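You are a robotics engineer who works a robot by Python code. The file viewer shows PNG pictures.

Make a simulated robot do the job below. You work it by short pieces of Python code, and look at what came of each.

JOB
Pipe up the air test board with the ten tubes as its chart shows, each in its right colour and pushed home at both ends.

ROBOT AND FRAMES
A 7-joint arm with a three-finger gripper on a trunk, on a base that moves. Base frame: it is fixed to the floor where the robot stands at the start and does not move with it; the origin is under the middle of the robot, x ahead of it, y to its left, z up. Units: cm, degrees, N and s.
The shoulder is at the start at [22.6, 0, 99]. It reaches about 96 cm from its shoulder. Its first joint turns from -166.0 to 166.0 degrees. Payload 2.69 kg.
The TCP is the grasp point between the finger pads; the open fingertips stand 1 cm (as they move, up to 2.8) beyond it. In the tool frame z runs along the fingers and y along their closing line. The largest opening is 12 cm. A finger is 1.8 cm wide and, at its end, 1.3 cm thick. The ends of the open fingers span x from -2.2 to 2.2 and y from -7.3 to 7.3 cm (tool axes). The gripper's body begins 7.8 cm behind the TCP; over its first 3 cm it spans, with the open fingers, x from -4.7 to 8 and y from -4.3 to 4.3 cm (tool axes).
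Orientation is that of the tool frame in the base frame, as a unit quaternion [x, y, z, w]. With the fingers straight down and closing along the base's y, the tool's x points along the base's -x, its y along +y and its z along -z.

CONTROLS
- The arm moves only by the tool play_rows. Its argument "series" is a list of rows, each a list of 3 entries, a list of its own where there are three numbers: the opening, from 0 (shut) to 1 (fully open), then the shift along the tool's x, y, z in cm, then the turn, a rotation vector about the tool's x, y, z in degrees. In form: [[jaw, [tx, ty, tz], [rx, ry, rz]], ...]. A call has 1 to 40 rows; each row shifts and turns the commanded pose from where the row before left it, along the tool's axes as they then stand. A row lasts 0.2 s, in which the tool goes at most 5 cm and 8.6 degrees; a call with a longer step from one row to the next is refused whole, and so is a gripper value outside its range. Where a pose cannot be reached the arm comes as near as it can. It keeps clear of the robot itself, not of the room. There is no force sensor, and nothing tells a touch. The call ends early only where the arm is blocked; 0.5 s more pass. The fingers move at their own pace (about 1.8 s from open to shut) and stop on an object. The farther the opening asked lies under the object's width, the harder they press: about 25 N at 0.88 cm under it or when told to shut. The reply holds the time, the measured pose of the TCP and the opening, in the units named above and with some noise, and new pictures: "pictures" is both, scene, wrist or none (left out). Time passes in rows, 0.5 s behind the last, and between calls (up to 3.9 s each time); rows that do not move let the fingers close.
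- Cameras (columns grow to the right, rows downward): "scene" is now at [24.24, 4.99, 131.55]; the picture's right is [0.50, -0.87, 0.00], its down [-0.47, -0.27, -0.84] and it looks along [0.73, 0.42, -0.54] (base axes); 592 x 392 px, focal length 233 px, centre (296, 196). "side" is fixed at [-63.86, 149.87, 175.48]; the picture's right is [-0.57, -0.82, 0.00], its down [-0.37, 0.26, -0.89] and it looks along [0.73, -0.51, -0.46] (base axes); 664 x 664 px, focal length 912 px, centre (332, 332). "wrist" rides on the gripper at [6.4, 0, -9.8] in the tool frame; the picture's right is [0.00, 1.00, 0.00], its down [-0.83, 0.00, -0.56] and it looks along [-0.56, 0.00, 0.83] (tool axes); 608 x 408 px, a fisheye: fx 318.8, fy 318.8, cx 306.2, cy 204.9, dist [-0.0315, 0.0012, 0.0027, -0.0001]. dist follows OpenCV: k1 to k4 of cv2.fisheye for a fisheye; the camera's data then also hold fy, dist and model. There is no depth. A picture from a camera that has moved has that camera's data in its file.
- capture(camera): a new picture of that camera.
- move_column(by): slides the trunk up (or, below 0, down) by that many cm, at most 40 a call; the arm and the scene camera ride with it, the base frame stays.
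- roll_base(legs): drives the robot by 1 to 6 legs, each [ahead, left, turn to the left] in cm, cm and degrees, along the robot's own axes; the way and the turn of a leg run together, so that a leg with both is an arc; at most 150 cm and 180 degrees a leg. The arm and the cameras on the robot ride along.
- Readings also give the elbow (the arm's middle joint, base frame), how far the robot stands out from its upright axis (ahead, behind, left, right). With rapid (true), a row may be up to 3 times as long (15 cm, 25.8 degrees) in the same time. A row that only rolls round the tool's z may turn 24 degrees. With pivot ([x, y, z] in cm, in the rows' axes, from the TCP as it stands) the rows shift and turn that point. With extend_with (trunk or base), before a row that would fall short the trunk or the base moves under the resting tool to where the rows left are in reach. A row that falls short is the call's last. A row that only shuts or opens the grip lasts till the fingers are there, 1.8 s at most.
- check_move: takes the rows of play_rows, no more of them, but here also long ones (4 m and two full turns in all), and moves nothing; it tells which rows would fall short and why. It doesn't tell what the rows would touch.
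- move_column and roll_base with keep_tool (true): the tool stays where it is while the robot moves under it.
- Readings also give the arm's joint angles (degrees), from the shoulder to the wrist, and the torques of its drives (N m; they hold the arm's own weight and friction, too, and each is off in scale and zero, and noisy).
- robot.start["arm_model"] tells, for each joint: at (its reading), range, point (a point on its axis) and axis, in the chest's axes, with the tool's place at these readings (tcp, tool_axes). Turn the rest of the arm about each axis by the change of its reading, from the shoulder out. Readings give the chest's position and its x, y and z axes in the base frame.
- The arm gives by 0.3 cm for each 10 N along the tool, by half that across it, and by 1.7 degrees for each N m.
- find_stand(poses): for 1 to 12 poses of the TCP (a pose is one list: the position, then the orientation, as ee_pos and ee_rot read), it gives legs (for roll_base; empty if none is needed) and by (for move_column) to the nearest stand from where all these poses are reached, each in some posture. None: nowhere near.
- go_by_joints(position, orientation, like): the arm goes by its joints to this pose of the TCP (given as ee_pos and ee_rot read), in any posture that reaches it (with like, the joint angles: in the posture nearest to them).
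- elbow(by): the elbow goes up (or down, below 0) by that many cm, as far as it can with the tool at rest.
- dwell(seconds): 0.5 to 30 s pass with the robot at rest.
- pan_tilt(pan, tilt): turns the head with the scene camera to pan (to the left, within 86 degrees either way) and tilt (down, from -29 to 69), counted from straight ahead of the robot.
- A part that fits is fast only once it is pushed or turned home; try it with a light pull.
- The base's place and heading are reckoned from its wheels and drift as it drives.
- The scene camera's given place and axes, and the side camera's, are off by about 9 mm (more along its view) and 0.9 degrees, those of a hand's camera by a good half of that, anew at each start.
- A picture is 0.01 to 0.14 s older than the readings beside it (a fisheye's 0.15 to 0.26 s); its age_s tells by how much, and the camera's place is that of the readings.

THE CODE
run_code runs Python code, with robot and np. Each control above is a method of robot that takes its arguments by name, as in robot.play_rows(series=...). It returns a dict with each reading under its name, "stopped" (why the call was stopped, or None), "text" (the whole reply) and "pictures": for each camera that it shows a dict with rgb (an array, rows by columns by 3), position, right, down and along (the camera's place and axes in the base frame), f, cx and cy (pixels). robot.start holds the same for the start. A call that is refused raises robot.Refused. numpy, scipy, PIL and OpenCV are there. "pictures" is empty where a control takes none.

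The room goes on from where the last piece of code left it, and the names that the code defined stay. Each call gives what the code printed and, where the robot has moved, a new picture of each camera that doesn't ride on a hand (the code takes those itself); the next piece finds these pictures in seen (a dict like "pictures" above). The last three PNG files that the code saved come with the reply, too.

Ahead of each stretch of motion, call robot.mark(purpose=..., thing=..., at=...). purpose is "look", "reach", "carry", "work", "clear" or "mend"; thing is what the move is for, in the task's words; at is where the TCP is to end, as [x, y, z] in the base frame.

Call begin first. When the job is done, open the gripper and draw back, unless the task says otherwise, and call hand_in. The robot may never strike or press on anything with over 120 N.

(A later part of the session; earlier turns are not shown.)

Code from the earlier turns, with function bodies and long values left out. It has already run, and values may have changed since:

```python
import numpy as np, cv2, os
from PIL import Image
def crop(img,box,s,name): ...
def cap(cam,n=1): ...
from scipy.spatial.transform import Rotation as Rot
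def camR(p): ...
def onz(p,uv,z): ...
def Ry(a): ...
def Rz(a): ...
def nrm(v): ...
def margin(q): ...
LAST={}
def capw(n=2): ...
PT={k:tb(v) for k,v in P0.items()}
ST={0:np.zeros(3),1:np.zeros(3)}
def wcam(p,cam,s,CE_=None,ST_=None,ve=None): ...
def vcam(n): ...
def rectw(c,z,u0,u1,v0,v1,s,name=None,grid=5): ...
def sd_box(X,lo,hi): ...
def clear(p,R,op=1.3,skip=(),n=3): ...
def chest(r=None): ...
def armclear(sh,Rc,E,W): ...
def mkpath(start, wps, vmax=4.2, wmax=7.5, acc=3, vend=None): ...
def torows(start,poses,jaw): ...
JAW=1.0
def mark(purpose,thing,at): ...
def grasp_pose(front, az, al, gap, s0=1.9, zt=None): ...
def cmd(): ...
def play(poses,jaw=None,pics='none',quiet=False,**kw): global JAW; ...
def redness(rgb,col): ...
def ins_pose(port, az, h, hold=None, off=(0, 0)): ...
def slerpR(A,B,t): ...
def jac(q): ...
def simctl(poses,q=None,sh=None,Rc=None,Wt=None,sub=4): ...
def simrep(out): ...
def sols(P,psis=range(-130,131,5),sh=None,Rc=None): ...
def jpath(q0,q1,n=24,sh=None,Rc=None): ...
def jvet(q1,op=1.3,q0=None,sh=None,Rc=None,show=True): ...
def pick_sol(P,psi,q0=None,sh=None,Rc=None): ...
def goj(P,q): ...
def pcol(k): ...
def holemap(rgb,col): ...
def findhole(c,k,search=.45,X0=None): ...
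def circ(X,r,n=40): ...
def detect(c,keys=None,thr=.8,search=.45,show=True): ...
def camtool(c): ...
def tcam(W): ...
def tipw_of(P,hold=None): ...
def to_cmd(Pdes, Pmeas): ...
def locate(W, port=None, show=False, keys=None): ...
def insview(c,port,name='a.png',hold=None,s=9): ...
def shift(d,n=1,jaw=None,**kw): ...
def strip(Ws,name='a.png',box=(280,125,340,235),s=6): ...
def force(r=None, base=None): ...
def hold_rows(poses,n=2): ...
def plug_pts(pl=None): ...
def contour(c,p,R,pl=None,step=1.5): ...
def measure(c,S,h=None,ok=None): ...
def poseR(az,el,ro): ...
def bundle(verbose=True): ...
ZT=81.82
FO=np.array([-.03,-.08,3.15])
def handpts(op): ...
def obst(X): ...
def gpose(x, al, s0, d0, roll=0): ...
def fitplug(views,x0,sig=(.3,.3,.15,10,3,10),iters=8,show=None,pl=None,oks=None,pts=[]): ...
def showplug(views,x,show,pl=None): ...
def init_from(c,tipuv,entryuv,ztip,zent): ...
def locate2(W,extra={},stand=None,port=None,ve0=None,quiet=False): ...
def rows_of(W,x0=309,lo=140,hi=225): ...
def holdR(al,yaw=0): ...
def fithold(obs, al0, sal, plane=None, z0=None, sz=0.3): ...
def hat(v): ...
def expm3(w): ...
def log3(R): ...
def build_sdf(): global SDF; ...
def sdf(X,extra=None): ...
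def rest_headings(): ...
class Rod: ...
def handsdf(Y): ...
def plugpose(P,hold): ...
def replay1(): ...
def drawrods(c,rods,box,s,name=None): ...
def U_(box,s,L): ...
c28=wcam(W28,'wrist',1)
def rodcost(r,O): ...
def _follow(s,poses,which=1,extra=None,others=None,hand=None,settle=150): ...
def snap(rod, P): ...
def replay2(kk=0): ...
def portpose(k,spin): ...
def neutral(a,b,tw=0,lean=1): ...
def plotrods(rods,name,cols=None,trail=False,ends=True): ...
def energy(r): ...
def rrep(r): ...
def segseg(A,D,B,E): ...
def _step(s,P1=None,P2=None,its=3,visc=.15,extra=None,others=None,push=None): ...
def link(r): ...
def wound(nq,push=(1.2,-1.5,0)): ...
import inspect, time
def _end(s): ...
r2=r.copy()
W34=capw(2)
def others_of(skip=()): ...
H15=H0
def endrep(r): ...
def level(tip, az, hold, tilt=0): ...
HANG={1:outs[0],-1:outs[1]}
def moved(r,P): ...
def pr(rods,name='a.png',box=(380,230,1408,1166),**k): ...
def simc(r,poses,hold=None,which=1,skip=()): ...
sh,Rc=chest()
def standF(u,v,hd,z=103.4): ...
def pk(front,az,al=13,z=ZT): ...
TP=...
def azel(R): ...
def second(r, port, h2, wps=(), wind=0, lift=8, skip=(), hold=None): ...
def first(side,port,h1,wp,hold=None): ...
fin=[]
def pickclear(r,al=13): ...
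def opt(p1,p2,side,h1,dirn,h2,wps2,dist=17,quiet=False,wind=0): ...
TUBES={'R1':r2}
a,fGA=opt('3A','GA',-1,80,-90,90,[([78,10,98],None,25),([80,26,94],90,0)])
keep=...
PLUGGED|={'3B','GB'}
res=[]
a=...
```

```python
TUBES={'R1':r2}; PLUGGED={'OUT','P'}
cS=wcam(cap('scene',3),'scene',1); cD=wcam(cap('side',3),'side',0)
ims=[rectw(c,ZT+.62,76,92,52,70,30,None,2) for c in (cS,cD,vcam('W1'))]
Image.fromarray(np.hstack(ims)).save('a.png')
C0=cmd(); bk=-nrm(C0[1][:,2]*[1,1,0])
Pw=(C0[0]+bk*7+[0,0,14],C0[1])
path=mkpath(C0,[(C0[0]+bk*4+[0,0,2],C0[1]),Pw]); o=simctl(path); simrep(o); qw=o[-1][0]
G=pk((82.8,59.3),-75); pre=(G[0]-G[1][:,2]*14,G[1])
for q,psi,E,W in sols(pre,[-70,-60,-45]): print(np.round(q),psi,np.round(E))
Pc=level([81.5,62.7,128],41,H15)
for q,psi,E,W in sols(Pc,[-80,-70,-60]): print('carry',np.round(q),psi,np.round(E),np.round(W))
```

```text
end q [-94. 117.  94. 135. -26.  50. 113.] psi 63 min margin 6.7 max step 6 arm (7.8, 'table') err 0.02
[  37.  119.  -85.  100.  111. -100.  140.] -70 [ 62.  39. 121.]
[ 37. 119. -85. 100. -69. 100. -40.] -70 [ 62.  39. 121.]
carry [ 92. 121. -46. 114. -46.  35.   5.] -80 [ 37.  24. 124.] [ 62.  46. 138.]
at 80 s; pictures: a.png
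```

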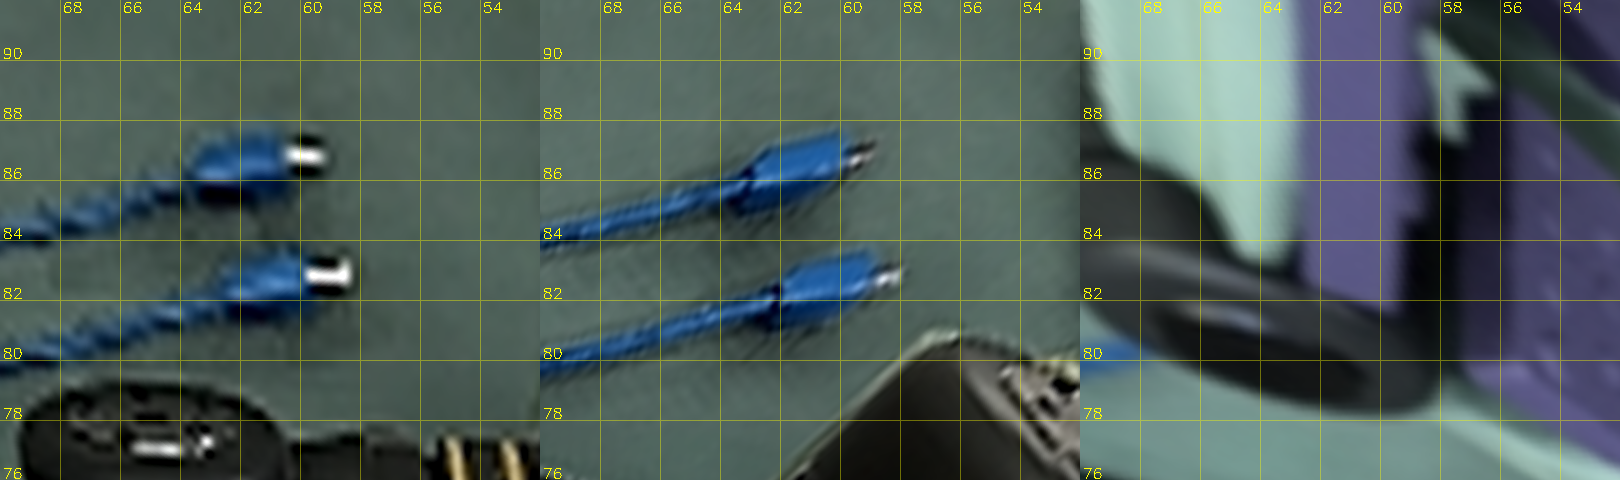

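```python
def tubeclear(sh_,E,W,P,rad=5.5):
    X=np.array([E+(W-E)*t for t in np.linspace(0,1,12)]+[W+(P[0]-W)*t for t in (.2,.4)])
    T=np.vstack([f.pts() for f in (fGA,keep)]); return np.linalg.norm(X[:,None]-T[None],axis=-1).min()-rad
TP={'3A':ins_pose('3A',45,-1.5,H15),'3B':ins_pose('3B',40,-1.5,H15),'4A':ins_pose('4A',35,-1.5,H15),'4B':ins_pose('4B',30,-1.5,H15),'2A':ins_pose('2A',5,-1.5,H15),'2B':ins_pose('2B',10,-1.5,H15),
    '1A':ins_pose('1A',20,-1.5,H15),'1B':ins_pose('1B',20,-1.5,H15),'GA':ins_pose('GA',90,-1.5,H15),'GB':ins_pose('GB',90,-1.5,H15),'LA':ins_pose('LA',90,-1.5,H15),'FA':ins_pose('FA',85,-1.5,H15),'SA':ins_pose('SA',70,-1.5,H15),'SB':ins_pose('SB',80,-1.5,H15),
    'p1':pk((68,3),-125,z=82.82),'p2':pk((74,6),-50,z=82.82),'K4':pk((82,-24),-40),'Bl4':pk((70.2,-29.8),172),'Bl3':pk((92,-12),160),'K3':pk((101.8,-30.3),-145),'Bl2':pk((108.5,0),70)}
for S_ in [(38,-38,40),(44,-42,55)]:
    sh_,Rc_=standF(*S_); print(S_,'base',np.round(sh_-Rc_@[22.6,0,0],1)[:2])
    for k,P in TP.items():
        L=[(q,psi,armclear(sh_,Rc_,Rc_.T@(E-sh_),Rc_.T@(W-sh_))[0],np.linalg.norm(W-sh_),tubeclear(sh_,E,W,P)) for q,psi,E,W in sols(P,[65],sh_,Rc_) if q[1]>0]
        if not L: print('  ',k,'none'); continue
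        print('  ',k,[np.round(b[0]).astype(int).tolist() for b in L],'cl %.0f d %.0f tube %.0f'%L[0][2:])
```

```text
(38, -38, 40) base [ 20.7 -52.5]
   3A [[-87, 106, 112, 125, 9, -38, 65]] cl 13 d 40 tube 9
   3B [[-95, 106, 112, 124, 20, -27, 59], [-95, 106, 112, 124, -160, 27, -121]] cl 15 d 40 tube 12
   4A [[-93, 107, 112, 131, 20, -31, 61], [-93, 107, 112, 131, -160, 31, -119]] cl 14 d 36 tube 14
   4B [[-100, 107, 112, 130, 37, -20, 48], [-100, 107, 112, 130, -143, 20, -132]] cl 17 d 37 tube 15
   2A [[-81, 100, 114, 80, -18, 39, 106]] cl 16 d 60 tube 9
   2B [[-87, 101, 114, 87, 160, -34, -71], [-87, 101, 114, 87, -20, 34, 109]] cl 18 d 57 tube 12
   1A [[-80, 100, 114, 81, 153, -24, -70], [-80, 100, 114, 81, -27, 24, 110]] cl 15 d 59 tube 9
   1B [[-84, 100, 114, 82, 155, -26, -71], [-84, 100, 114, 82, -25, 26, 109]] cl 17 d 59 tube 12
   GA [[-39, 98, 115, 68, -27, -71, 75], [-39, 98, 115, 68, 153, 71, -105]] cl 5 d 64 tube 5
   GB [[-25, 94, 115, 48, -30, -66, 79], [-25, 94, 115, 48, 150, 66, -101]] cl 4 d 69 tube 10
   LA [[-41, 101, 114, 88, -28, -86, 68], [-41, 101, 114, 88, 152, 86, -112]] cl 7 d 57 tube 9
   FA [[-43, 104, 112, 106, -28, -95, 62], [-43, 104, 112, 106, 152, 95, -118]] cl 10 d 49 tube 15
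   SA [[-47, 106, 112, 125, -22, -96, 60], [-47, 106, 112, 125, 158, 96, -120]] cl 11 d 39 tube 22
   SB [[-30, 104, 112, 106, -31, -102, 60], [-30, 104, 112, 106, 149, 102, -120]] cl 10 d 49 tube 25
   p1 [[-53, 111, 106, 82, -121, -89, 143], [-53, 111, 106, 82, 59, 89, -37]] cl 18 d 59 tube 6
   p2 [[-57, 110, 106, 81, -126, -75, 74], [-57, 110, 106, 81, 54, 75, -106]] cl 17 d 59 tube 3
   K4 [[-46, 115, 97, 119, -112, -60, 13], [-46, 115, 97, 119, 68, 60, -167]] cl 22 d 43 tube 30
   Bl4 [[-31, 115, 96, 122, -117, -82, 143], [-31, 115, 96, 122, 63, 82, -37]] cl 22 d 41 tube 33
   Bl3 [[-9, 106, 110, 60, -111, -94, -167], [-9, 106, 110, 60, 69, 94, 13]] cl 20 d 66 tube 30
   K3 [[18, 100, 114, 27, -123, -99, 142], [18, 100, 114, 27, 57, 99, -38]] cl 12 d 72 tube 42
   Bl2 none
(44, -42, 55) base [ 31.  -60.5]
   3A [[-80, 106, 112, 120, 17, -27, 60]] cl 12 d 42 tube 9
   3B [[-86, 105, 112, 118, 37, -17, 44], [-86, 105, 112, 118, -143, 17, -136]] cl 15 d 43 tube 12
   4A [[-86, 106, 112, 126, 35, -20, 49], [-86, 106, 112, 126, -145, 20, -131]] cl 14 d 39 tube 14
   4B [[-92, 106, 112, 123, 76, -12, 11], [-92, 106, 112, 123, -104, 12, -169]] cl 17 d 40 tube 15
   2A [[-67, 98, 115, 69, -14, 50, 104]] cl 15 d 63 tube 9
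   2B [[-73, 99, 114, 76, -15, 45, 105]] cl 17 d 61 tube 12
   1A [[-66, 98, 115, 70, 160, -34, -76], [-66, 98, 115, 70, -20, 34, 104]] cl 14 d 63 tube 9
   1B [[-69, 98, 115, 70, 162, -37, -76], [-69, 98, 115, 70, -18, 37, 104]] cl 16 d 63 tube 12
   GA [[-31, 98, 115, 70, -25, -66, 75], [-31, 98, 115, 70, 155, 66, -105]] cl 5 d 63 tube 5
   GB [[-19, 95, 115, 54, -28, -63, 79], [-19, 95, 115, 54, 152, 63, -101]] cl 4 d 67 tube 10
   LA [[-35, 102, 113, 91, -25, -81, 69], [-35, 102, 113, 91, 155, 81, -111]] cl 7 d 55 tube 9
   FA [[-38, 105, 112, 110, -24, -90, 64], [-38, 105, 112, 110, 156, 90, -116]] cl 11 d 47 tube 15
   SA [[-44, 107, 112, 130, -16, -90, 62]] cl 11 d 37 tube 22
   SB [[-26, 105, 112, 114, -27, -99, 60], [-26, 105, 112, 114, 153, 99, -120]] cl 11 d 45 tube 27
   p1 [[-45, 110, 106, 81, -120, -90, 150], [-45, 110, 106, 81, 60, 90, -30]] cl 18 d 59 tube 6
   p2 [[-48, 110, 106, 79, -126, -77, 82], [-48, 110, 106, 79, 54, 77, -98]] cl 17 d 60 tube 3
   K4 [[-44, 115, 95, 124, -114, -59, 20], [-44, 115, 95, 124, 66, 59, -160]] cl 21 d 40 tube 32
   Bl4 [[-29, 116, 93, 131, -116, -82, 147], [-29, 116, 93, 131, 64, 82, -33]] cl 21 d 36 tube 35
   Bl3 [[-6, 108, 108, 73, -110, -92, -167], [-6, 108, 108, 73, 70, 92, 13]] cl 19 d 62 tube 31
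   K3 [[14, 105, 110, 57, -124, -91, 134], [14, 105, 110, 57, 56, 91, -46]] cl 12 d 67 tube 38
   Bl2 [[10, 101, 113, 35, -104, -80, -58], [10, 101, 113, 35, 76, 80, 122]] cl 15 d 71 tube 33
at 80 s; pictures: none, as the robot has not moved
```

```python
for xy in [(822,255),(1030,280),(1178,300)]: print(np.round(onz(c28,np.array(xy)/2,0)))
C0=cmd(); bk=-nrm(C0[1][:,2]*[1,1,0])
Pw=(C0[0]+bk*6+[0,0,6],C0[1])
path=mkpath(C0,[(C0[0]+bk*3+[0,0,1.5],C0[1]),Pw]); o=simctl(path); simrep(o); qw=o[-1][0]
print(min(clear(*P,op=2.4)[0] for P in path[1:]))
G=pk((82.6,59.6),-75,14); pre=(G[0]-G[1][:,2]*9,G[1])
for q,psi,E,W in sols(pre,[60,65,70]):
    print(psi,end=' '); jvet(q,3.0,qw)
```

```text
[   4. -158.    0.]
[ -89. -157.    0.]
[-196. -164.    0.]
  end q [-88. 110. 106. 136. -20.  44. 121.] psi 65 min margin 10.6 max step 5 arm (7.8, 'table') err 0.02
(1.57, 'pair', 'Pplug')
65 to q [ -74.  120.   92.  104. -129.  -72.   51.] hand ((4.05, 'pair', 'OUTplug'), 4) arm (13.6, 'table')
  tip path [67 42 96] [78 45 96] [87 50 96] [92 56 94] [95 62 92] [94 65 90] [90 66 89] [85 65 90] [82 64 91]
65 to q [ -74.  120.   92.  104.   51.   72. -129.] hand ((2.7, 'single', 'AIR'), 8) arm (13.6, 'table')
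  tip path [67 42 96] [67 43 94] [68 45 93] [69 47 91] [71 50 90] [73 53 89] [76 57 89] [79 61 90] [82 64 91]
70 to q [ -74.  116.   89.  104. -126.  -76.   48.] hand ((4.26, 'pair', 'OUTplug'), 4) arm (13.6, 'table')
  tip path [67 42 96] [78 45 96] [87 50 96] [93 56 95] [95 61 93] [94 65 91] [91 66 89] [86 65 90] [82 64 91]
70 to q [ -74.  116.   89.  104.   54.   76. -132.] hand ((2.71, 'single', 'AIR'), 9) arm (13.6, 'table')
  tip path [67 42 96] [67 43 94] [68 44 93] [69 47 92] [71 49 90] [73 53 89] [76 57 89] [79 61 90] [82 64 91]
at 80 s; pictures: none, as the robot has not moved
```

```python
def tipP(f,az,pitch):
    # tool pose from its fingertip point, heading and pitch below level (90 = straight down, over 90 = leaning back)
    R=Rz(az)@Ry(pitch)@np.array([[0,0,1],[0,-1,0],[1,0,0.]]).T; return np.array(f,float)-R@FO,R
print(np.round(tipP([0,0,0],105,104)[1]-pre[1],3).max())
def vetrows(path,op=1.3,q=None,skip=()):
    o=simctl(path,q); simrep(o); print('  rows',len(path),'hand',min((clear(*P,op=op,skip=skip)[0],i) for i,P in enumerate(path)),'psi',[round(x[1]) for x in o[::max(1,len(o)//8)]]); return o
path=mkpath(C0,[(C0[0]+bk*3.5+[0,0,1.5],C0[1]),tipP([67,47,95],-110,35),tipP([74,58,95],-185,80),pre],wmax=8)
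o=vetrows(path,2.4); print(np.round([x[0] for x in o[::4]]))
print(robot.check_move(series=torows(C0,path,.25))['text'])
qg=simctl([G],o[-1][0])[-1][0]; print(qg)
Pc=level([80,62,126],25,H15)
for q,psi,E,W in sols(Pc,[65,75,85]): print(psi,end=' '); jvet(q,1.3,qg)
```

```text
0.0
  end q [-52.  77.  50. 132.  73. 115. 172.] psi 122 min margin 0.0 max step 20 arm (7.9, 'table') err 16.53
  rows 29 hand ((0.48, 'pair', 'Pplug'), 0) psi [70, 58, 57, 59, 61, 63, 67, 75, 115, 121]
[[-78. 102. 113. 136. -18.  33. 126.]
 [-81. 123. 106. 127. -13.  57. 115.]
 [-74. 124.  95. 114.  13.  77. 101.]
 [-66. 124.  91. 107.  31.  90. 113.]
 [-64. 123.  86. 108.  47.  93. 133.]
 [-68. 117.  80. 110.  60.  91. 162.]
 [-58.  82.  57. 121.  80. 115. 172.]
 [-52.  77.  50. 132.  73. 115. 172.]]
would fall short: row 24, 25, 26, 27, 28 (row 24: joint 6, 7 at its end (1 is at the shoulder); short by 0.8 cm and 6.0 degrees; another posture of the arm reaches the last pose; with extend_with the robot looks for a place from which the rows are in reach)
[-51.03  69.83  56.48 135.92  82.79 114.88 171.77]
75 to q [-77. 121.  39. 124. -70. -99. 104.] hand ((1.6, 'single', 'AIR'), 0) arm (4.6, 'table')
  tip path [68 46 89] [64 37 97] [ 60  31 111] [ 61  29 126] [ 67  32 138] [ 76  38 144] [ 83  47 142] [ 84  56 135] [ 80  62 129]
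75 to q [-77. 121.  39. 124. 110.  99. -76.] hand ((1.6, 'single', 'AIR'), 0) arm (4.6, 'table')
  tip path [68 46 89] [72 49 92] [75 52 97] [ 78  56 102] [ 80  58 107] [ 81  60 113] [ 81  62 119] [ 81  62 125] [ 80  62 129]
85 to q [ -69.  116.   38.  124.  -64. -107.  107.] hand ((1.6, 'single', 'AIR'), 0) arm (4.6, 'table')
  tip path [68 46 89] [64 36 98] [ 60  29 112] [ 61  28 128] [ 68  32 140] [ 77  39 146] [ 84  48 143] [ 84  57 135] [ 80  62 129]
85 to q [-69. 116.  38. 124. 116. 107. -73.] hand ((1.6, 'single', 'AIR'), 0) arm (4.6, 'table')
  tip path [68 46 89] [72 49 92] [75 52 96] [ 78  55 101] [ 80  58 107] [ 81  60 113] [ 81  61 119] [ 81  62 125] [ 80  62 129]
at 80 s; pictures: scene, side
```

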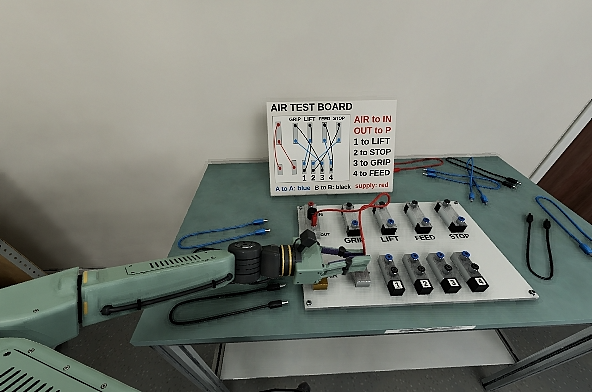

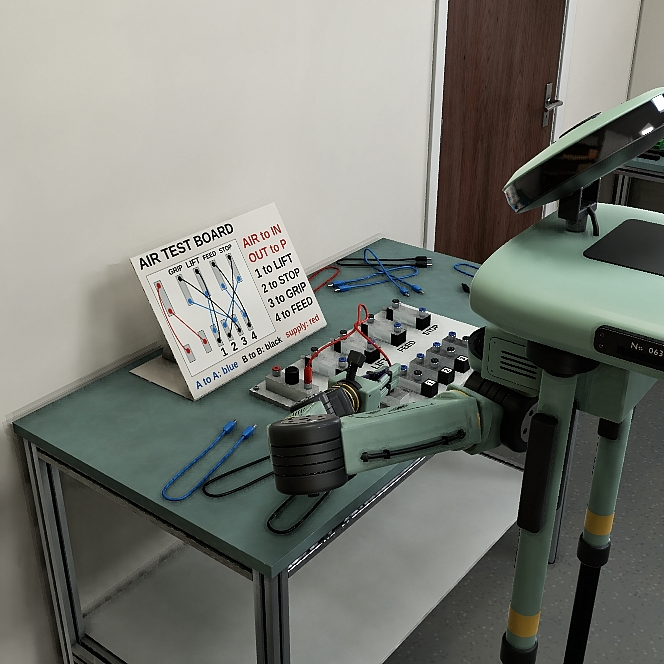

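```python
path=mkpath(C0,[(C0[0]+bk*3.5+[0,0,1.5],C0[1]),tipP([68,47,95],-65,35),tipP([74,58,95],15,80),pre],wmax=8)
o=vetrows(path,2.4); print(np.round([x[0] for x in o[::5]]))
print(robot.check_move(series=torows(C0,path,.25))['text'])
qg=simctl([G],o[-1][0])[-1][0]; print(qg)
Pc=level([76,72,116],3,H15)
for q,psi,E,W in sols(Pc,[55,65,75,85]): print(psi,end=' '); jvet(q,1.3,qg)
pathc=mkpath(G,[(G[0]+[0,0,6],G[1]),level([80,66,102],65,H15,55),Pc],wmax=8); o2=vetrows(pathc,1.3,qg)
```

```text
end q [ -73.  123.   95.  104.   47.   70. -127.] psi 60 min margin 0.0 max step 20 arm (7.9, 'table') err 0.02
  rows 32 hand ((0.47, 'pair', 'Pplug'), 0) psi [70, 55, 60, 61, 63, 64, 63, 61]
[[ -78.  102.  113.  136.  -18.   33.  126.]
 [-102.  124.   90.  144.   -9.   30.   94.]
 [-106.  124.   66.  145.   50.   40.    2.]
 [ -86.  124.   68.  134.   64.   68.  -49.]
 [ -74.  124.   79.  118.   60.   82.  -77.]
 [ -71.  124.   89.  107.   52.   81. -102.]
 [ -73.  123.   95.  104.   47.   70. -125.]]
every row is in reach
[ -68.11  118.36  103.75  107.95   54.44   60.07 -131.21]
75 to q [-131.  115.   48.  138.  -92.  -29.  133.] hand ((0.05, 'pair', 'table'), 0) arm (22.1, 'table')
  tip path [82 62 82] [83 55 90] [ 85  52 100] [ 86  53 110] [ 87  57 118] [ 85  62 122] [ 83  67 124] [ 79  71 122] [ 76  72 119]
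75 to q [-131.  115.   48.  138.   88.   29.  -47.] hand ((0.05, 'pair', 'table'), 0) arm (22.1, 'table')
  tip path [82 62 82] [83 63 86] [84 65 91] [84 68 96] [ 84  70 101] [ 83  71 106] [ 80  72 112] [ 78  72 117] [ 76  72 119]
85 to q [-124.  108.   47.  138.  -88.  -38.  133.] hand ((0.05, 'pair', 'table'), 0) arm (22.1, 'table')
  tip path [82 62 82] [84 54 90] [ 86  51 100] [ 87  52 110] [ 88  56 119] [ 87  62 123] [ 84  68 124] [ 80  71 122] [ 76  72 119]
85 to q [-124.  108.   47.  138.   92.   38.  -47.] hand ((0.05, 'pair', 'table'), 0) arm (22.1, 'table')
  tip path [82 62 82] [83 63 86] [84 64 90] [84 66 94] [ 84  68 100] [ 83  70 105] [ 81  71 111] [ 78  72 116] [ 76  72 119]
  end q [-104.   89.   39.  138.  101.   66.  -44.] psi 115 min margin 0.0 max step 8 arm (22.9, 'table') err 0.01
  rows 22 hand ((0.9, 'pair', 'table'), 0) psi [59, 60, 63, 66, 68, 70, 72, 77, 87, 102, 114]
at 80 s; pictures: scene, side
```

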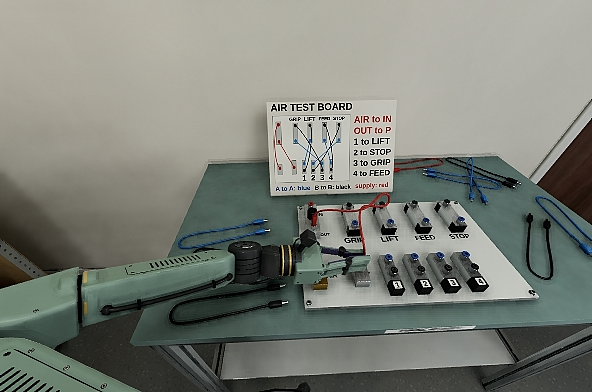

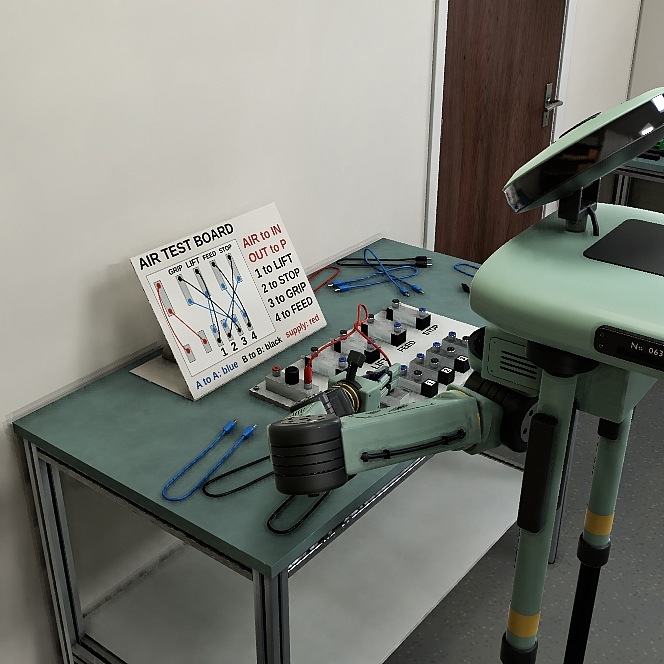

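```python
C0=cmd(); N=(C0[0]-[0,0,.42],C0[1])
path=mkpath(N,[(N[0]+bk*3.5+[0,0,1.5],N[1]),tipP([68,47,94],-84,42),tipP([75,57,94],-15,84),pre],wmax=8)
o=vetrows(path,2.4); print(np.round([x[0] for x in o[::5]]))
if max(x[5] for x in o)<.1 and max(x[0][3] for x in o)<142:
    mark('clear','red tube, second end in P',N[0]+bk*3.5+[0,0,1.5])
    play([N,N,N],[0,0,.2],quiet=True)
    W35=capw(1)
    mark('reach','blue tube, first end',G[0])
    play(hold_rows(path),.25)
    W36=capw(2); c36=wcam(W36,'wrist',1)
    x36=fitplug([c36],[82.6,59.6,ZT+.62,-75,0,0],sig=(.5,.5,.05,10,1.5,5),show='a.png')
    Image.fromarray(W36['rgb']).save('b.png'); strip([W34,W35],'c.png',box=(280,160,340,250),s=5)
```

```text
end q [ -73.  124.   96.  104.   46.   69. -126.] psi 59 min margin 0.0 max step 15 arm (7.5, 'table') err 0.02
  rows 34 hand ((0.48, 'pair', 'Pplug'), 0) psi [70, 56, 61, 63, 64, 63, 62, 60, 59]
[[ -78.  101.  114.  136.  -18.   32.  126.]
 [ -92.  124.   93.  134.    2.   44.   91.]
 [ -91.  124.   75.  132.   42.   55.   25.]
 [ -77.  124.   76.  124.   58.   73.  -23.]
 [ -70.  124.   85.  112.   55.   82.  -53.]
 [ -68.  124.   92.  103.   50.   81.  -83.]
 [ -71.  124.   95.  102.   46.   73. -114.]]
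t 90.8 tcp [81.26 64.51 94.12] err [-0.13  0.09 -0.06] rot err [0.01 0.02 0.12] open 3.01 
   q [-73.1, 108.1, 83.3, 104.0, 61.2, 81.8, -135.6] psi 79 cz 103.12 tq [-0.58, 14.18, -10.85, -2.51, -0.18, -0.28, 0.0]
plug [ 82.51  59.41  82.44 -77.29   0.05   0.16] +- [0.06 0.09 0.05 1.82 1.49 4.13]
at 91 s; pictures: scene, side, a.png, b.png, c.png
```

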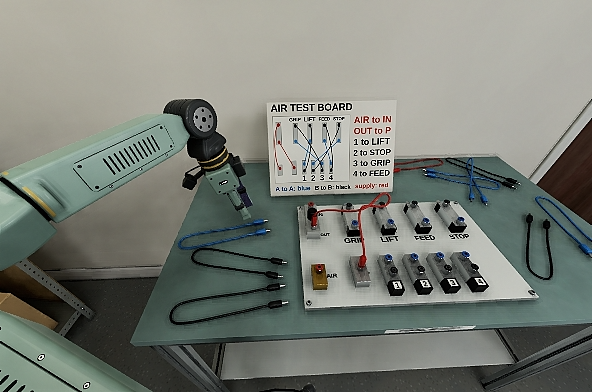

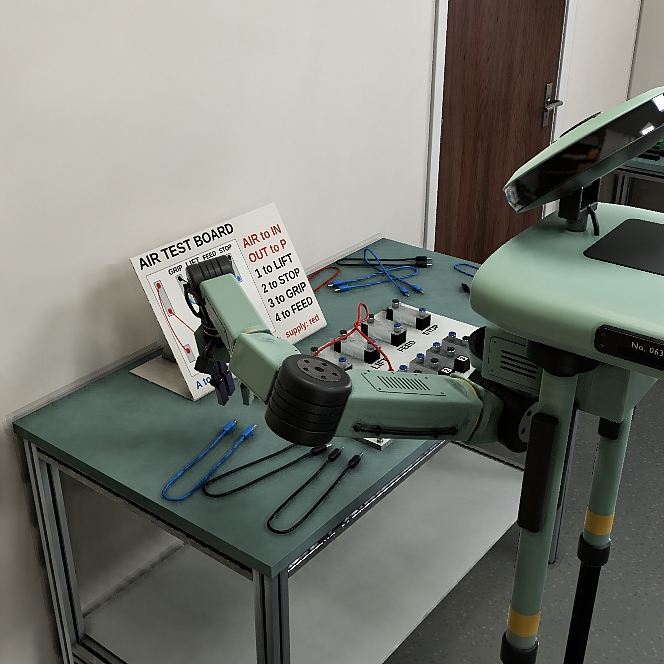

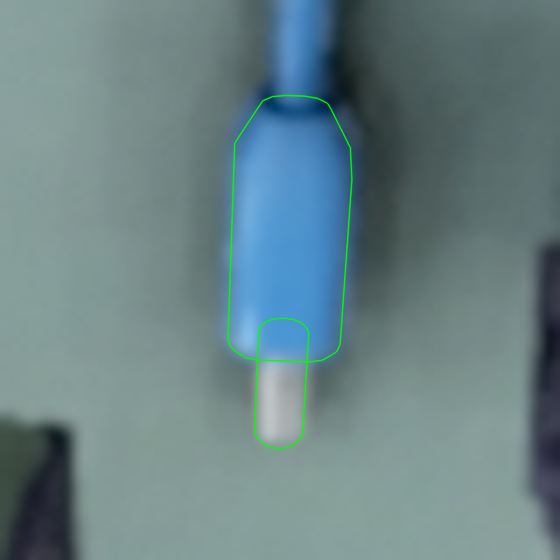

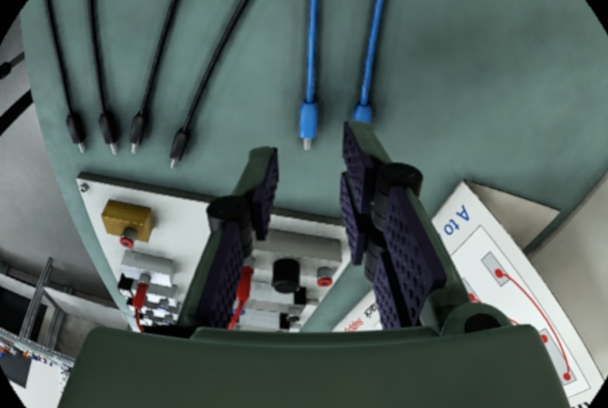

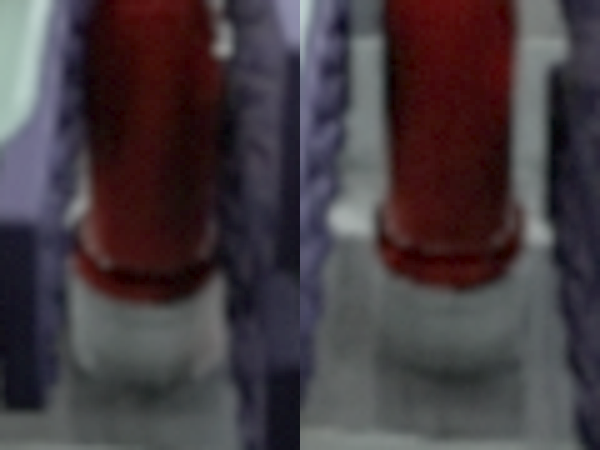

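```python
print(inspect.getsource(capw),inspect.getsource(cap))
def look(n=4):
    W=capw(n); return W,wcam(W,'wrist',max(ST))
def descend(x,c,al=11,s0=2.25,gap=.03,zt=ZT,d0=None,via=3.0):
    G=grasp_pose(x[:3],x[3],al,gap,s0,zt) if d0 is None else gpose(x,al,s0,d0)
    Gc=to_cmd(G,camtool(c))
    if d0 is None: Gc[0][2]=G[0][2]
    Gc=(Gc[0],G[1]); print('grasp',Gc[0],clear(*G,op=12*JAW))
    play(hold_rows(mkpath(cmd(),[(Gc[0]-Gc[1][:,2]*via,Gc[1]),Gc],vmax=2.6,vend=7))); return Gc
def inhand(x,c):
    P=camtool(c); Rp=poseR(*x[3:]); f=P[1].T@(x[:3]-P[0]); a=P[1].T@Rp[:,0]
    s0=((x[:3]-P[0]-P[1]@FO)@Rp[:,0]); print('in hand: front',f,'lean %.1f yaw %.1f s0 %.2f'%(np.degrees(np.arcsin(a[2])),np.degrees(np.arctan2(a[1],-a[0])),s0)); return f
W36,c36=look(); x36=fitplug([c36],x36,sig=(.5,.5,.03,10,1.0,3))
Gb=descend(x36,c36)
W37,c37=look(); x37=fitplug([c37],x36,sig=(.3,.3,.03,5,1.0,3),show='a.png'); inhand(x37,c37)
```

```text
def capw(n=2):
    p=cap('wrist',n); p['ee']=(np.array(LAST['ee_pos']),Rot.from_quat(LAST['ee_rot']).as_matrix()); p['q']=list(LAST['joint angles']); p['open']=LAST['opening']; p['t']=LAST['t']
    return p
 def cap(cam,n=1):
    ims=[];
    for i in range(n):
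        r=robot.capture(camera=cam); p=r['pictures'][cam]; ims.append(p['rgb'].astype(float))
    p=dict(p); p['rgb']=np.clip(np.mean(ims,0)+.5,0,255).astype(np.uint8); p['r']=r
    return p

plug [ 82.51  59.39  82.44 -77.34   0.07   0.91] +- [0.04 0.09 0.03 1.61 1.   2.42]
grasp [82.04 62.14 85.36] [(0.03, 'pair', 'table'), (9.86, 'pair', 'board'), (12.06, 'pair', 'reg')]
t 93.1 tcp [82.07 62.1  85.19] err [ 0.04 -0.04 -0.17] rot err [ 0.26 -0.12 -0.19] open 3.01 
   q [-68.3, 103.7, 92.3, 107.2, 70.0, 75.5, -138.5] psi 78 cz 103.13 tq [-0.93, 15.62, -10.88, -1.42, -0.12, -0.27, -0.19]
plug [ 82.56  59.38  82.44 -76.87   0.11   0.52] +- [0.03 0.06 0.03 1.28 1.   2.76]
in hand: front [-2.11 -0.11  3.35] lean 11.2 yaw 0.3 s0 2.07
at 93 s; pictures: scene, side, a.png
```

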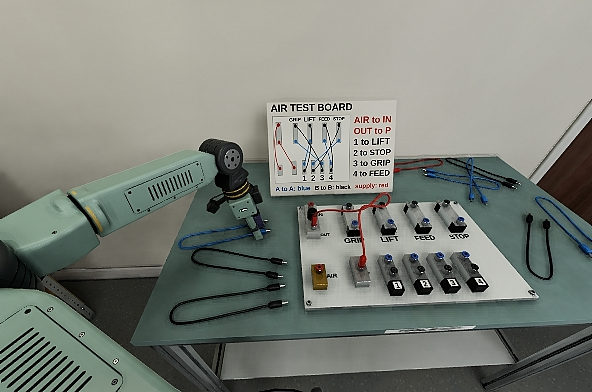

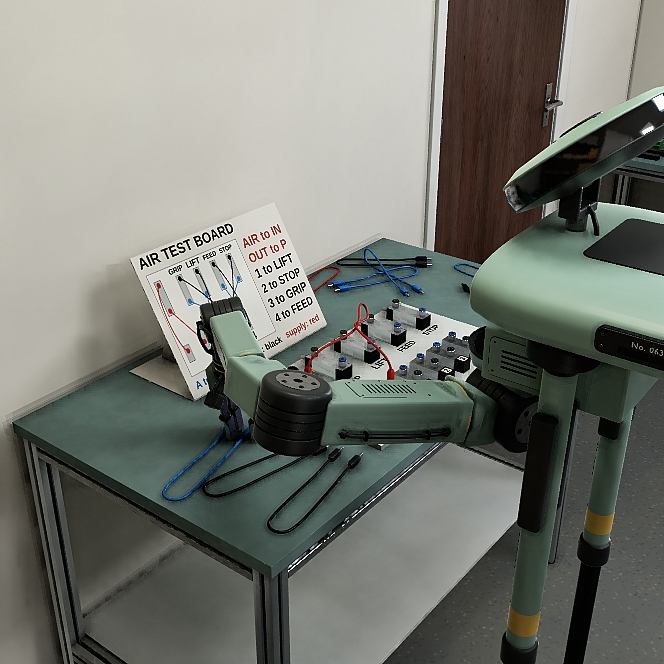

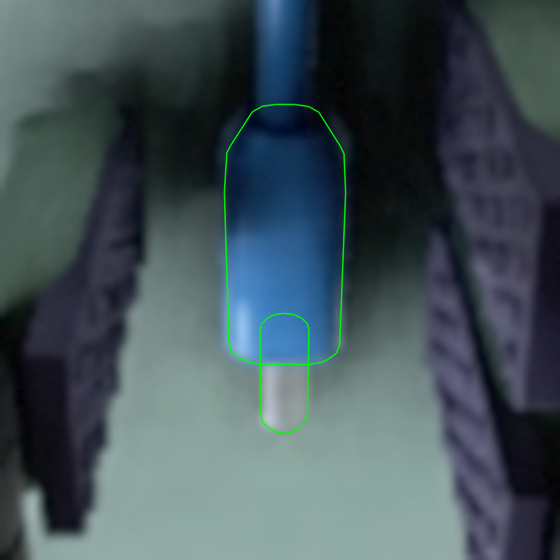

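```python
def cap(cam,n=1):
    ims=[];ps=[];Rs=[];ee=[];er=[];tq=[]
    for i in range(n):
        r=robot.capture(camera=cam); p=r['pictures'][cam]; ims.append(p['rgb'].astype(float)); ps.append(np.array(p['position'],float)); Rs.append(camR(p))
        if 'ee_pos' in r: ee.append(r['ee_pos']); er.append(r['ee_rot']); tq.append(r['joint torques'])
    p=dict(p); p['rgb']=np.clip(np.mean(ims,0)+.5,0,255).astype(np.uint8); p['r']=r
    R=Rot.from_matrix(np.array(Rs)).mean().as_matrix(); p.update(position=np.mean(ps,0),right=R[:,0],down=R[:,1],along=R[:,2]); p['sd']=np.std(ps,0)
    if ee: p['eem']=(np.mean(ee,0),Rot.from_quat(er).mean().as_matrix(),np.std(ee,0)); p['tq']=np.mean(tq,0)
    return p
W37,c37=look(8); print(W37['sd'],W37.get('eem'),list(W37['r'].keys())); print(camtool(c37)[0]-cmd()[0])
x37=fitplug([c37],x36,sig=(.3,.3,.03,5,1.0,3)); inhand(x37,c37)
```

```text
[0. 0. 0.] None ['stopped', 'text', 'taken', 'pictures']
[ 0.03 -0.09 -0.04]
plug [ 82.56  59.38  82.44 -76.86   0.11   0.54] +- [0.03 0.06 0.03 1.29 1.   2.77]
in hand: front [-2.11 -0.11  3.35] lean 11.2 yaw 0.3 s0 2.07
at 93 s; pictures: none, as the robot has not moved
```

```python
def grip(x,c,s0=2.25,dz=0):
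    P=camtool(c); a=poseR(*x[3:])[:,0]; d=x[:3]-P[0]-P[1]@FO; C=cmd()
    sh_=a*(d@a-s0)+P[1][:,1]*(d@P[1][:,1]); sh_[2]=sh_[2]*(abs(x[4])>3)+dz
    if np.linalg.norm(sh_)<.08: poses=[C]; jaw=[0]
    else: N=(C[0]+sh_,C[1]); poses=[N,N]; jaw=[JAW*.8,0]
    print('shift',sh_); play(poses,jaw); return look(4)
W38,c38=grip(x37,c37); Gb=cmd()
x38=fitplug([c38],x37,sig=(.3,.3,.03,5,1.5,3),show='a.png'); inhand(x38,c38)
crop(W38['rgb'],(279,130,339,230),10,'b.png')
```

```text
shift [-0.07  0.16  0.  ]
t 94.0 tcp [82.01 62.34 85.28] err [ 0.04  0.04 -0.08] rot err [ 0.15 -0.06 -0.28] open 1.3 
   q [-68.4, 103.7, 92.3, 107.0, 70.0, 75.6, -138.2] psi 78 cz 103.13 tq [-0.36, 15.26, -10.66, -0.95, -0.22, -0.39, -0.2]
plug [ 82.46  59.4   82.44 -79.65   0.14   0.77] +- [0.04 0.06 0.03 1.65 1.48 2.74]
in hand: front [-2.36 -0.19  3.44] lean 11.3 yaw -2.4 s0 2.34
at 94 s; pictures: scene, side, a.png, b.png
```

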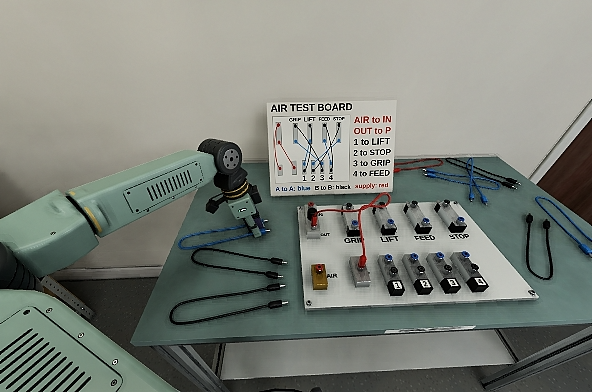

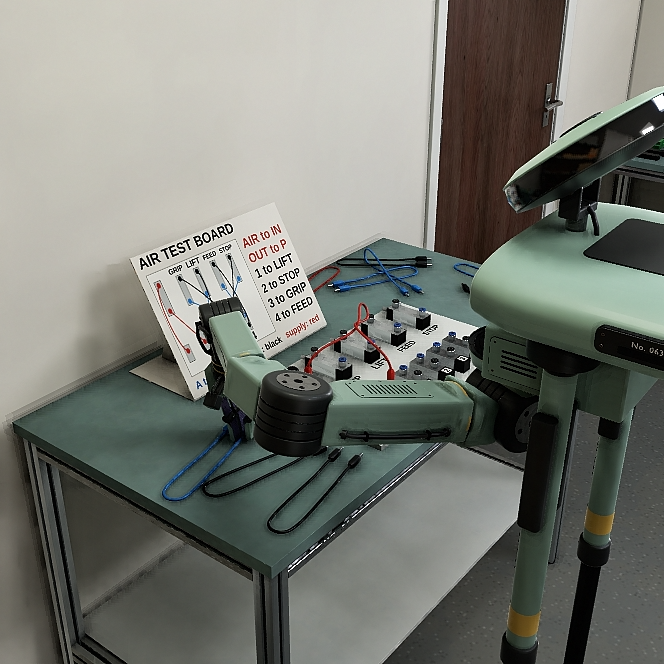

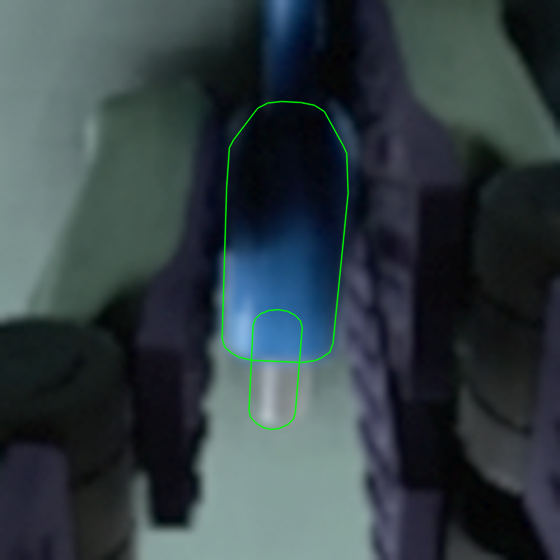

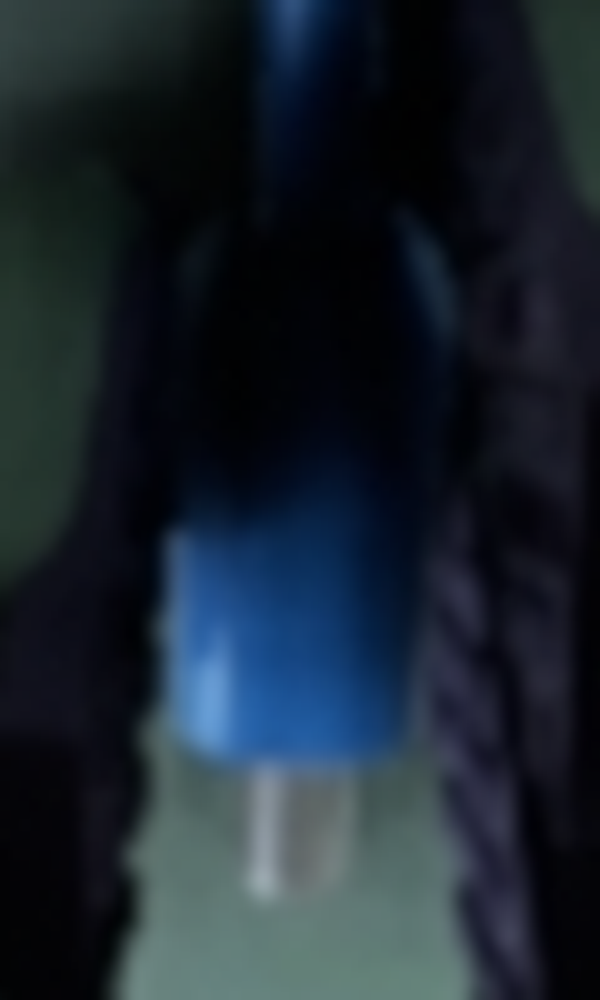

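```python
HOLD=fithold({'tip':np.array([308.5,219.0]),'front':np.array([308.1,206.0])},11.2,1.0,plane=(camtool(c38),ZT+.62,.06))
def baseposes(P,S1,n=16):
    # tool poses while the base drives one arc from the present stand to shoulder stand S1=(u,v,hd)
    sh,Rc=chest(); h0=np.degrees(np.arctan2(Rc[1,0],Rc[0,0])); b0=(sh-Rc@[22.6,0,0])*[1,1,0]; b1=np.array([S1[0],S1[1],0])-Rz(S1[2])@[22.6,0,0]; th=S1[2]-h0
    if abs(th)<.5: return [(P[0]+(b1-b0)*t,P[1]) for t in np.linspace(0,1,n+1)[1:]],[b0+(b1-b0)*t for t in np.linspace(0,1,n+1)]
    A=(np.eye(3)-Rz(th))[:2,:2]; c=np.r_[np.linalg.solve(A,(b1-Rz(th)@b0)[:2]),0]
    return [(c+Rz(th*t)@(P[0]-c),Rz(th*t)@P[1]) for t in np.linspace(0,1,n+1)[1:]],[c+Rz(th*t)@(b0-c) for t in np.linspace(0,1,n+1)]
def rel(P,S1):
    return baseposes(P,S1,2)[0][-1]
M=(41,-38,48)
rod=Rod(*plugpose(Gb,HOLD),-1); print(endrep(rod))
L1=(Gb[0]+[0,.5,6],Gb[1]); p1=mkpath(Gb,[L1]); q1=simctl(p1)[-1][0]
Pc=level([78,72,116],3,HOLD); qc=pick_sol(Pc,80,q1); h,a,J=jvet(qc,1.3,q1)
bp,bb=baseposes(Pc,M); print('base',np.round(bb)[::3,:2].tolist(),'min dist to table',min(sd_box(np.array([b+[0,0,40]]),[55.3,-37.5,0],[120.5,85,ZT])[0] for b in bb))
simc(rod,p1+[(p,R) for p,R,_,_ in J],HOLD); ra=rod.copy(); print(endrep(rod))
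simc(rod,bp,HOLD); rb=rod.copy(); print(endrep(rod),tipw_of(bp[-1])[0])
shM,RcM=standF(*M)
res=[]
for h1,wp in [(55,[[66,0,110],[69,7,97]]),(55,[[64,2,110],[68,9,98]]),(65,[[66,-2,110],[69,6,97]])]:
    path=mkpath(bp[-1],[level(w,h1,HOLD) for w in wp]+[ins_pose('3A',h1,3)])
    o=simctl(path,qc,shM,RcM); simrep(o); print([round(x[1]) for x in o[::2]],min(clear(*P)[0] for P in path))
    r=simc(rb.copy(),path+[ins_pose('3A',h1,-1.5)],HOLD); r.follow([plugpose(ins_pose('3A',h1,-1.5),HOLD)],others=others_of()); print(endrep(r),pickclear(r)); res.append(r)
pr([ra,rb]+res+[r2],'a.png',box=(0,230,1408,1166),trail=True)
```

```text
hold [-2.27 -0.13  3.43 11.86  1.2 ] +- [0.05 0.02 0.07 0.76 1.01] res [-0.1   0.56  0.09 -0.5   0.66  0.4  -0.1 ]
free end front [86.5 60.5 82.4] az -76 el 1
to q [-122.  111.   51.  138.  103.   34.  -56.] hand ((6.03, 'pair', 'table'), 0) arm (23.5, 'table')
  tip path [82 62 88] [84 65 91] [85 67 95] [85 70 99] [ 85  72 104] [ 84  73 109] [ 82  73 113] [ 80  73 117] [ 78  72 120]
base [[12.0, 54.0], [8.0, 33.0], [7.0, 12.0], [9.0, -9.0], [14.0, -29.0], [22.0, -49.0]] min dist to table 34.12908337154548
free end front [78.3 67.3 96.7] az 93 el 68
free end front [61.   3.  96.7] az 141 el 68 [ 57.4    6.05 116.  ]
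  end q [-75.  34.  62. 131. 164.  64. -19.] psi 150 min margin 0.0 max step 37 arm (6.4, 'table') err 2.63
[79, 72, 66, 78, 93, 140, 150] (4.62, 'pair', '3A')
free end front [70.4  2.6 83.5] az -128 el 8 (2.9, 'single', 'valve4')
  end q [-75.  34.  62. 131. 164.  64. -19.] psi 150 min margin 0.2 max step 30 arm (6.5, 'table') err 1.78
[79, 72, 74, 80, 110, 147] (4.62, 'pair', '3A')
free end front [68.9  3.8 83.5] az -135 el 8 (1.72, 'single', 'valve4')
  end q [ -69.  123.  109.  131.  164.   65. -120.] psi 52 min margin 0.1 max step 20 arm (17.5, 'table') err 3.62
[79, 68, 62, 72, 80, 54, 53] (4.62, 'pair', '3A')
free end front [70.7  2.5 83.5] az -127 el 8 (2.99, 'single', 'valve4')
at 94 s; pictures: a.png
```

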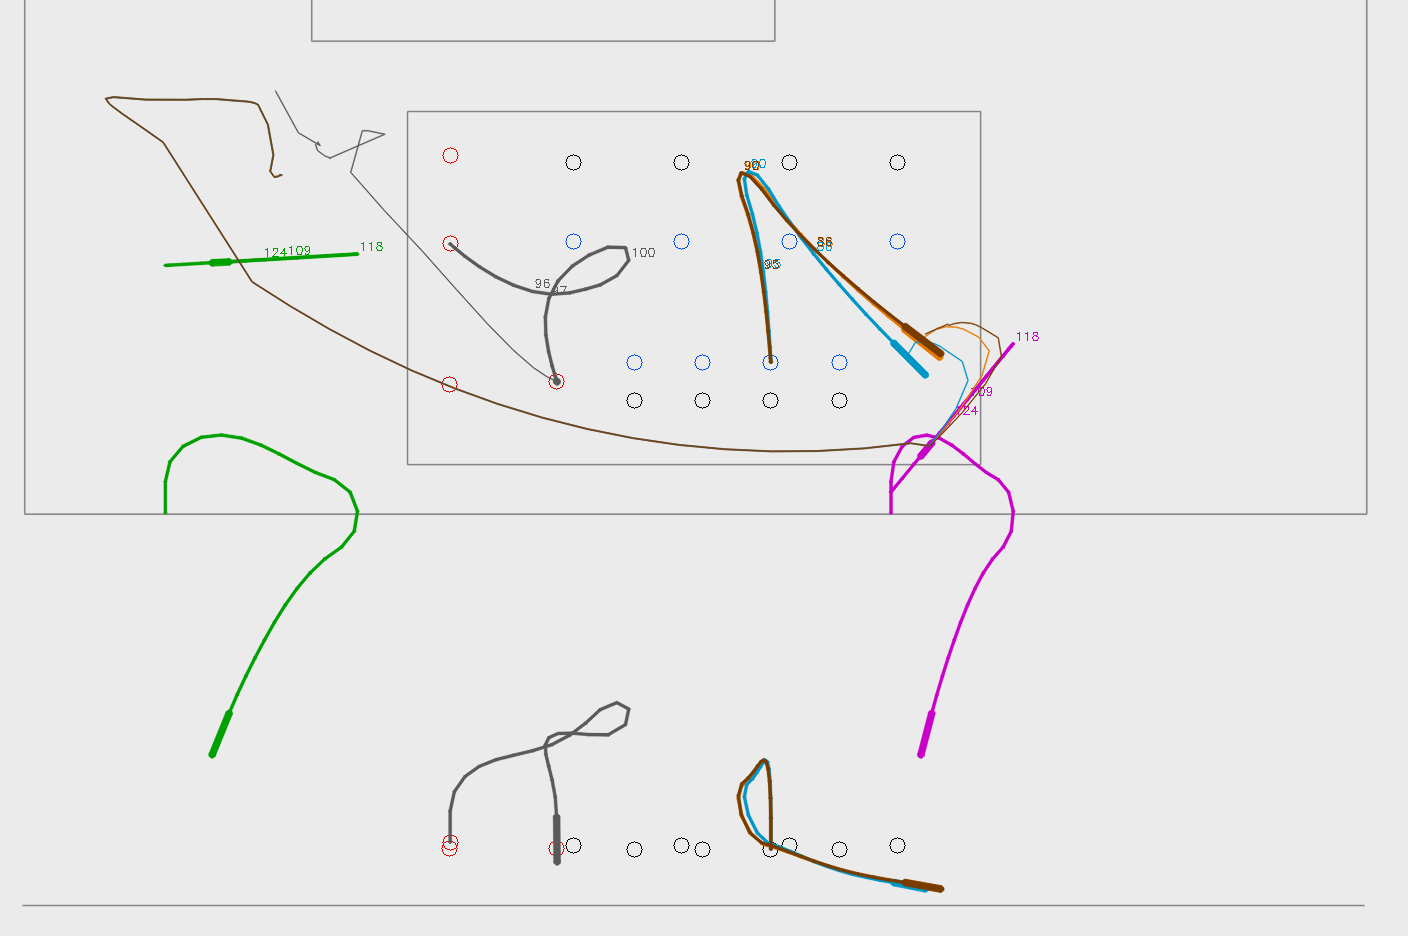

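```python
Pc=level([77,72,118],3,HOLD); qc=pick_sol(Pc,80,q1); h,a,J=jvet(qc,1.3,q1)
bp,bb=baseposes(Pc,M); rod=Rod(*plugpose(Gb,HOLD),-1); simc(rod,p1+[(p,R) for p,R,_,_ in J]+bp,HOLD); rb=rod.copy()
res=[]
for h1,tip in [(55,[69,7,98]),(55,[69,12,93]),(55,PT['3A']+[0,0,3.5])]:
    P=level(tip,h1,HOLD)
    for q,psi,E,W in sols(P,[62],shM,RcM):
        h,a,J2=jvet(q,1.3,qc,shM,RcM)
        path=[(p,R) for p,R,_,_ in J2]; pa=mkpath(P,[ins_pose('3A',h1,3),ins_pose('3A',h1,-1.5)]); simrep(simctl(pa,q,shM,RcM))
        r=simc(rb.copy(),path+pa,HOLD); r.follow([plugpose(pa[-1],HOLD)],others=others_of()); print('   ',endrep(r),pickclear(r)); res.append(r)
```

```text
to q [-125.  112.   48.  136.   95.   33.  -51.] hand ((6.03, 'pair', 'table'), 0) arm (23.5, 'table')
  tip path [82 62 88] [84 65 92] [85 67 96] [ 85  70 100] [ 84  72 105] [ 83  73 110] [ 81  73 115] [ 79  73 119] [ 77  72 122]
to q [-83. 115. 103. 139.  -5. -57.  67.] hand ((7.68, 'pair', '4A'), 23) arm (17.5, 'table')
  tip path [ 57   5 122] [ 64   2 118] [ 69  -1 117] [ 72  -2 117] [ 74   0 116] [ 75   3 114] [ 74   7 109] [ 72  11 102] [69 12 97]
  end q [-79. 104. 113. 129.   8. -53.  67.] psi 67 min margin 8.6 max step 4 arm (10.3, 'table') err 0.01
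    free end front [76.9  4.7 83.5] az -6 el 10 (1.57, 'pair', 'cylS')
to q [-80. 112. 108. 131.   0. -51.  65.] hand ((5.12, 'pair', '3A'), 23) arm (15.1, 'table')
  tip path [ 57   5 122] [ 63   3 119] [ 68   2 117] [ 71   2 116] [ 73   4 115] [ 74   7 112] [ 74  12 107] [ 72  15 100] [69 17 94]
  end q [-78. 106. 114. 129.   8. -54.  65.] psi 65 min margin 12.4 max step 3 arm (10.4, 'table') err 0.01
    free end front [76.7  7.4 83.5] az 3 el 12 (1.25, 'pair', 'valve4')
at 94 s; pictures: none, as the robot has not moved
```

```python
res=[]
for tip,hc in [([77,72,118],3),([76,74,118],15),([78,72,118],20)]:
    Pc=level(tip,hc,HOLD); S_=[s for s in sols(Pc,[78,85]) if s[0][5]<0]
    if not S_: print('none',tip); continue
    qc=S_[0][0]; h,a,J=jvet(qc,1.3,q1)
    bp,bb=baseposes(Pc,M); rod=Rod(*plugpose(Gb,HOLD),-1); simc(rod,p1+[(p,R) for p,R,_,_ in J],HOLD); res.append(rod.copy()); simc(rod,bp,HOLD); print('   ',endrep(rod))
    path=mkpath(bp[-1],[level(w,60,HOLD) for w in [[66,-1,110],[69,6,97]]]+[ins_pose('3A',60,3)])
    o=simctl(path,qc,shM,RcM); simrep(o); print('   ',[round(x[1]) for x in o[::2]])
    r=simc(rod,path+[ins_pose('3A',60,-1.5)],HOLD); r.follow([plugpose(ins_pose('3A',60,-1.5),HOLD)],others=others_of()); print('   ',endrep(r),pickclear(r)); res.append(r)
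pr(res+[r2],'a.png',box=(0,230,1408,800),trail=True)
```

```text
to q [-126.  114.   48.  136.  -85.  -32.  129.] hand ((6.03, 'pair', 'table'), 0) arm (23.5, 'table')
  tip path [82 62 88] [81 55 95] [ 81  51 105] [ 82  50 116] [ 82  53 124] [ 83  59 129] [ 82  65 130] [ 80  70 126] [ 77  72 122]
    free end front [54.6 -2.2 98.4] az 9 el 67
  end q [-77. 110. 108. 131.  -3. -59.  67.] psi 64 min margin 0.0 max step 15 arm (14.1, 'table') err 3.39
    [76, 66, 59, 60, 60, 63, 64]
    free end front [71.1 -4.3 82.5] az -42 el 9 (6.59, 'single', 'screws')
to q [-122.  113.   44.  139.  -73.  -48.  113.] hand ((6.03, 'pair', 'table'), 0) arm (23.5, 'table')
  tip path [82 62 88] [82 54 96] [ 83  50 106] [ 84  49 117] [ 84  53 126] [ 84  59 131] [ 83  65 131] [ 80  71 126] [ 76  74 122]
    free end front [54.  -1.8 98.4] az 21 el 67
  end q [-78. 110. 108. 131.  -3. -59.  68.] psi 64 min margin 0.0 max step 12 arm (14.1, 'table') err 3.32
    [77, 68, 59, 60, 60, 63, 64]
    free end front [71.1 -4.3 82.5] az -42 el 9 (6.58, 'single', 'screws')
to q [-109.  113.   44.  139.  -66.  -66.  106.] hand ((6.03, 'pair', 'table'), 0) arm (23.5, 'table')
  tip path [82 62 88] [83 53 96] [ 85  47 107] [ 86  46 119] [ 86  49 127] [ 87  55 132] [ 86  62 131] [ 82  69 126] [ 78  72 122]
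    free end front [57.5 -1.7 98.4] az 26 el 67
  end q [-78. 110. 108. 131.  -3. -59.  68.] psi 64 min margin 0.0 max step 12 arm (14.1, 'table') err 3.14
    [77, 71, 60, 59, 62, 64, 64]
    free end front [71.1 -4.3 82.5] az -42 el 9 (6.53, 'single', 'screws')
at 94 s; pictures: a.png
```

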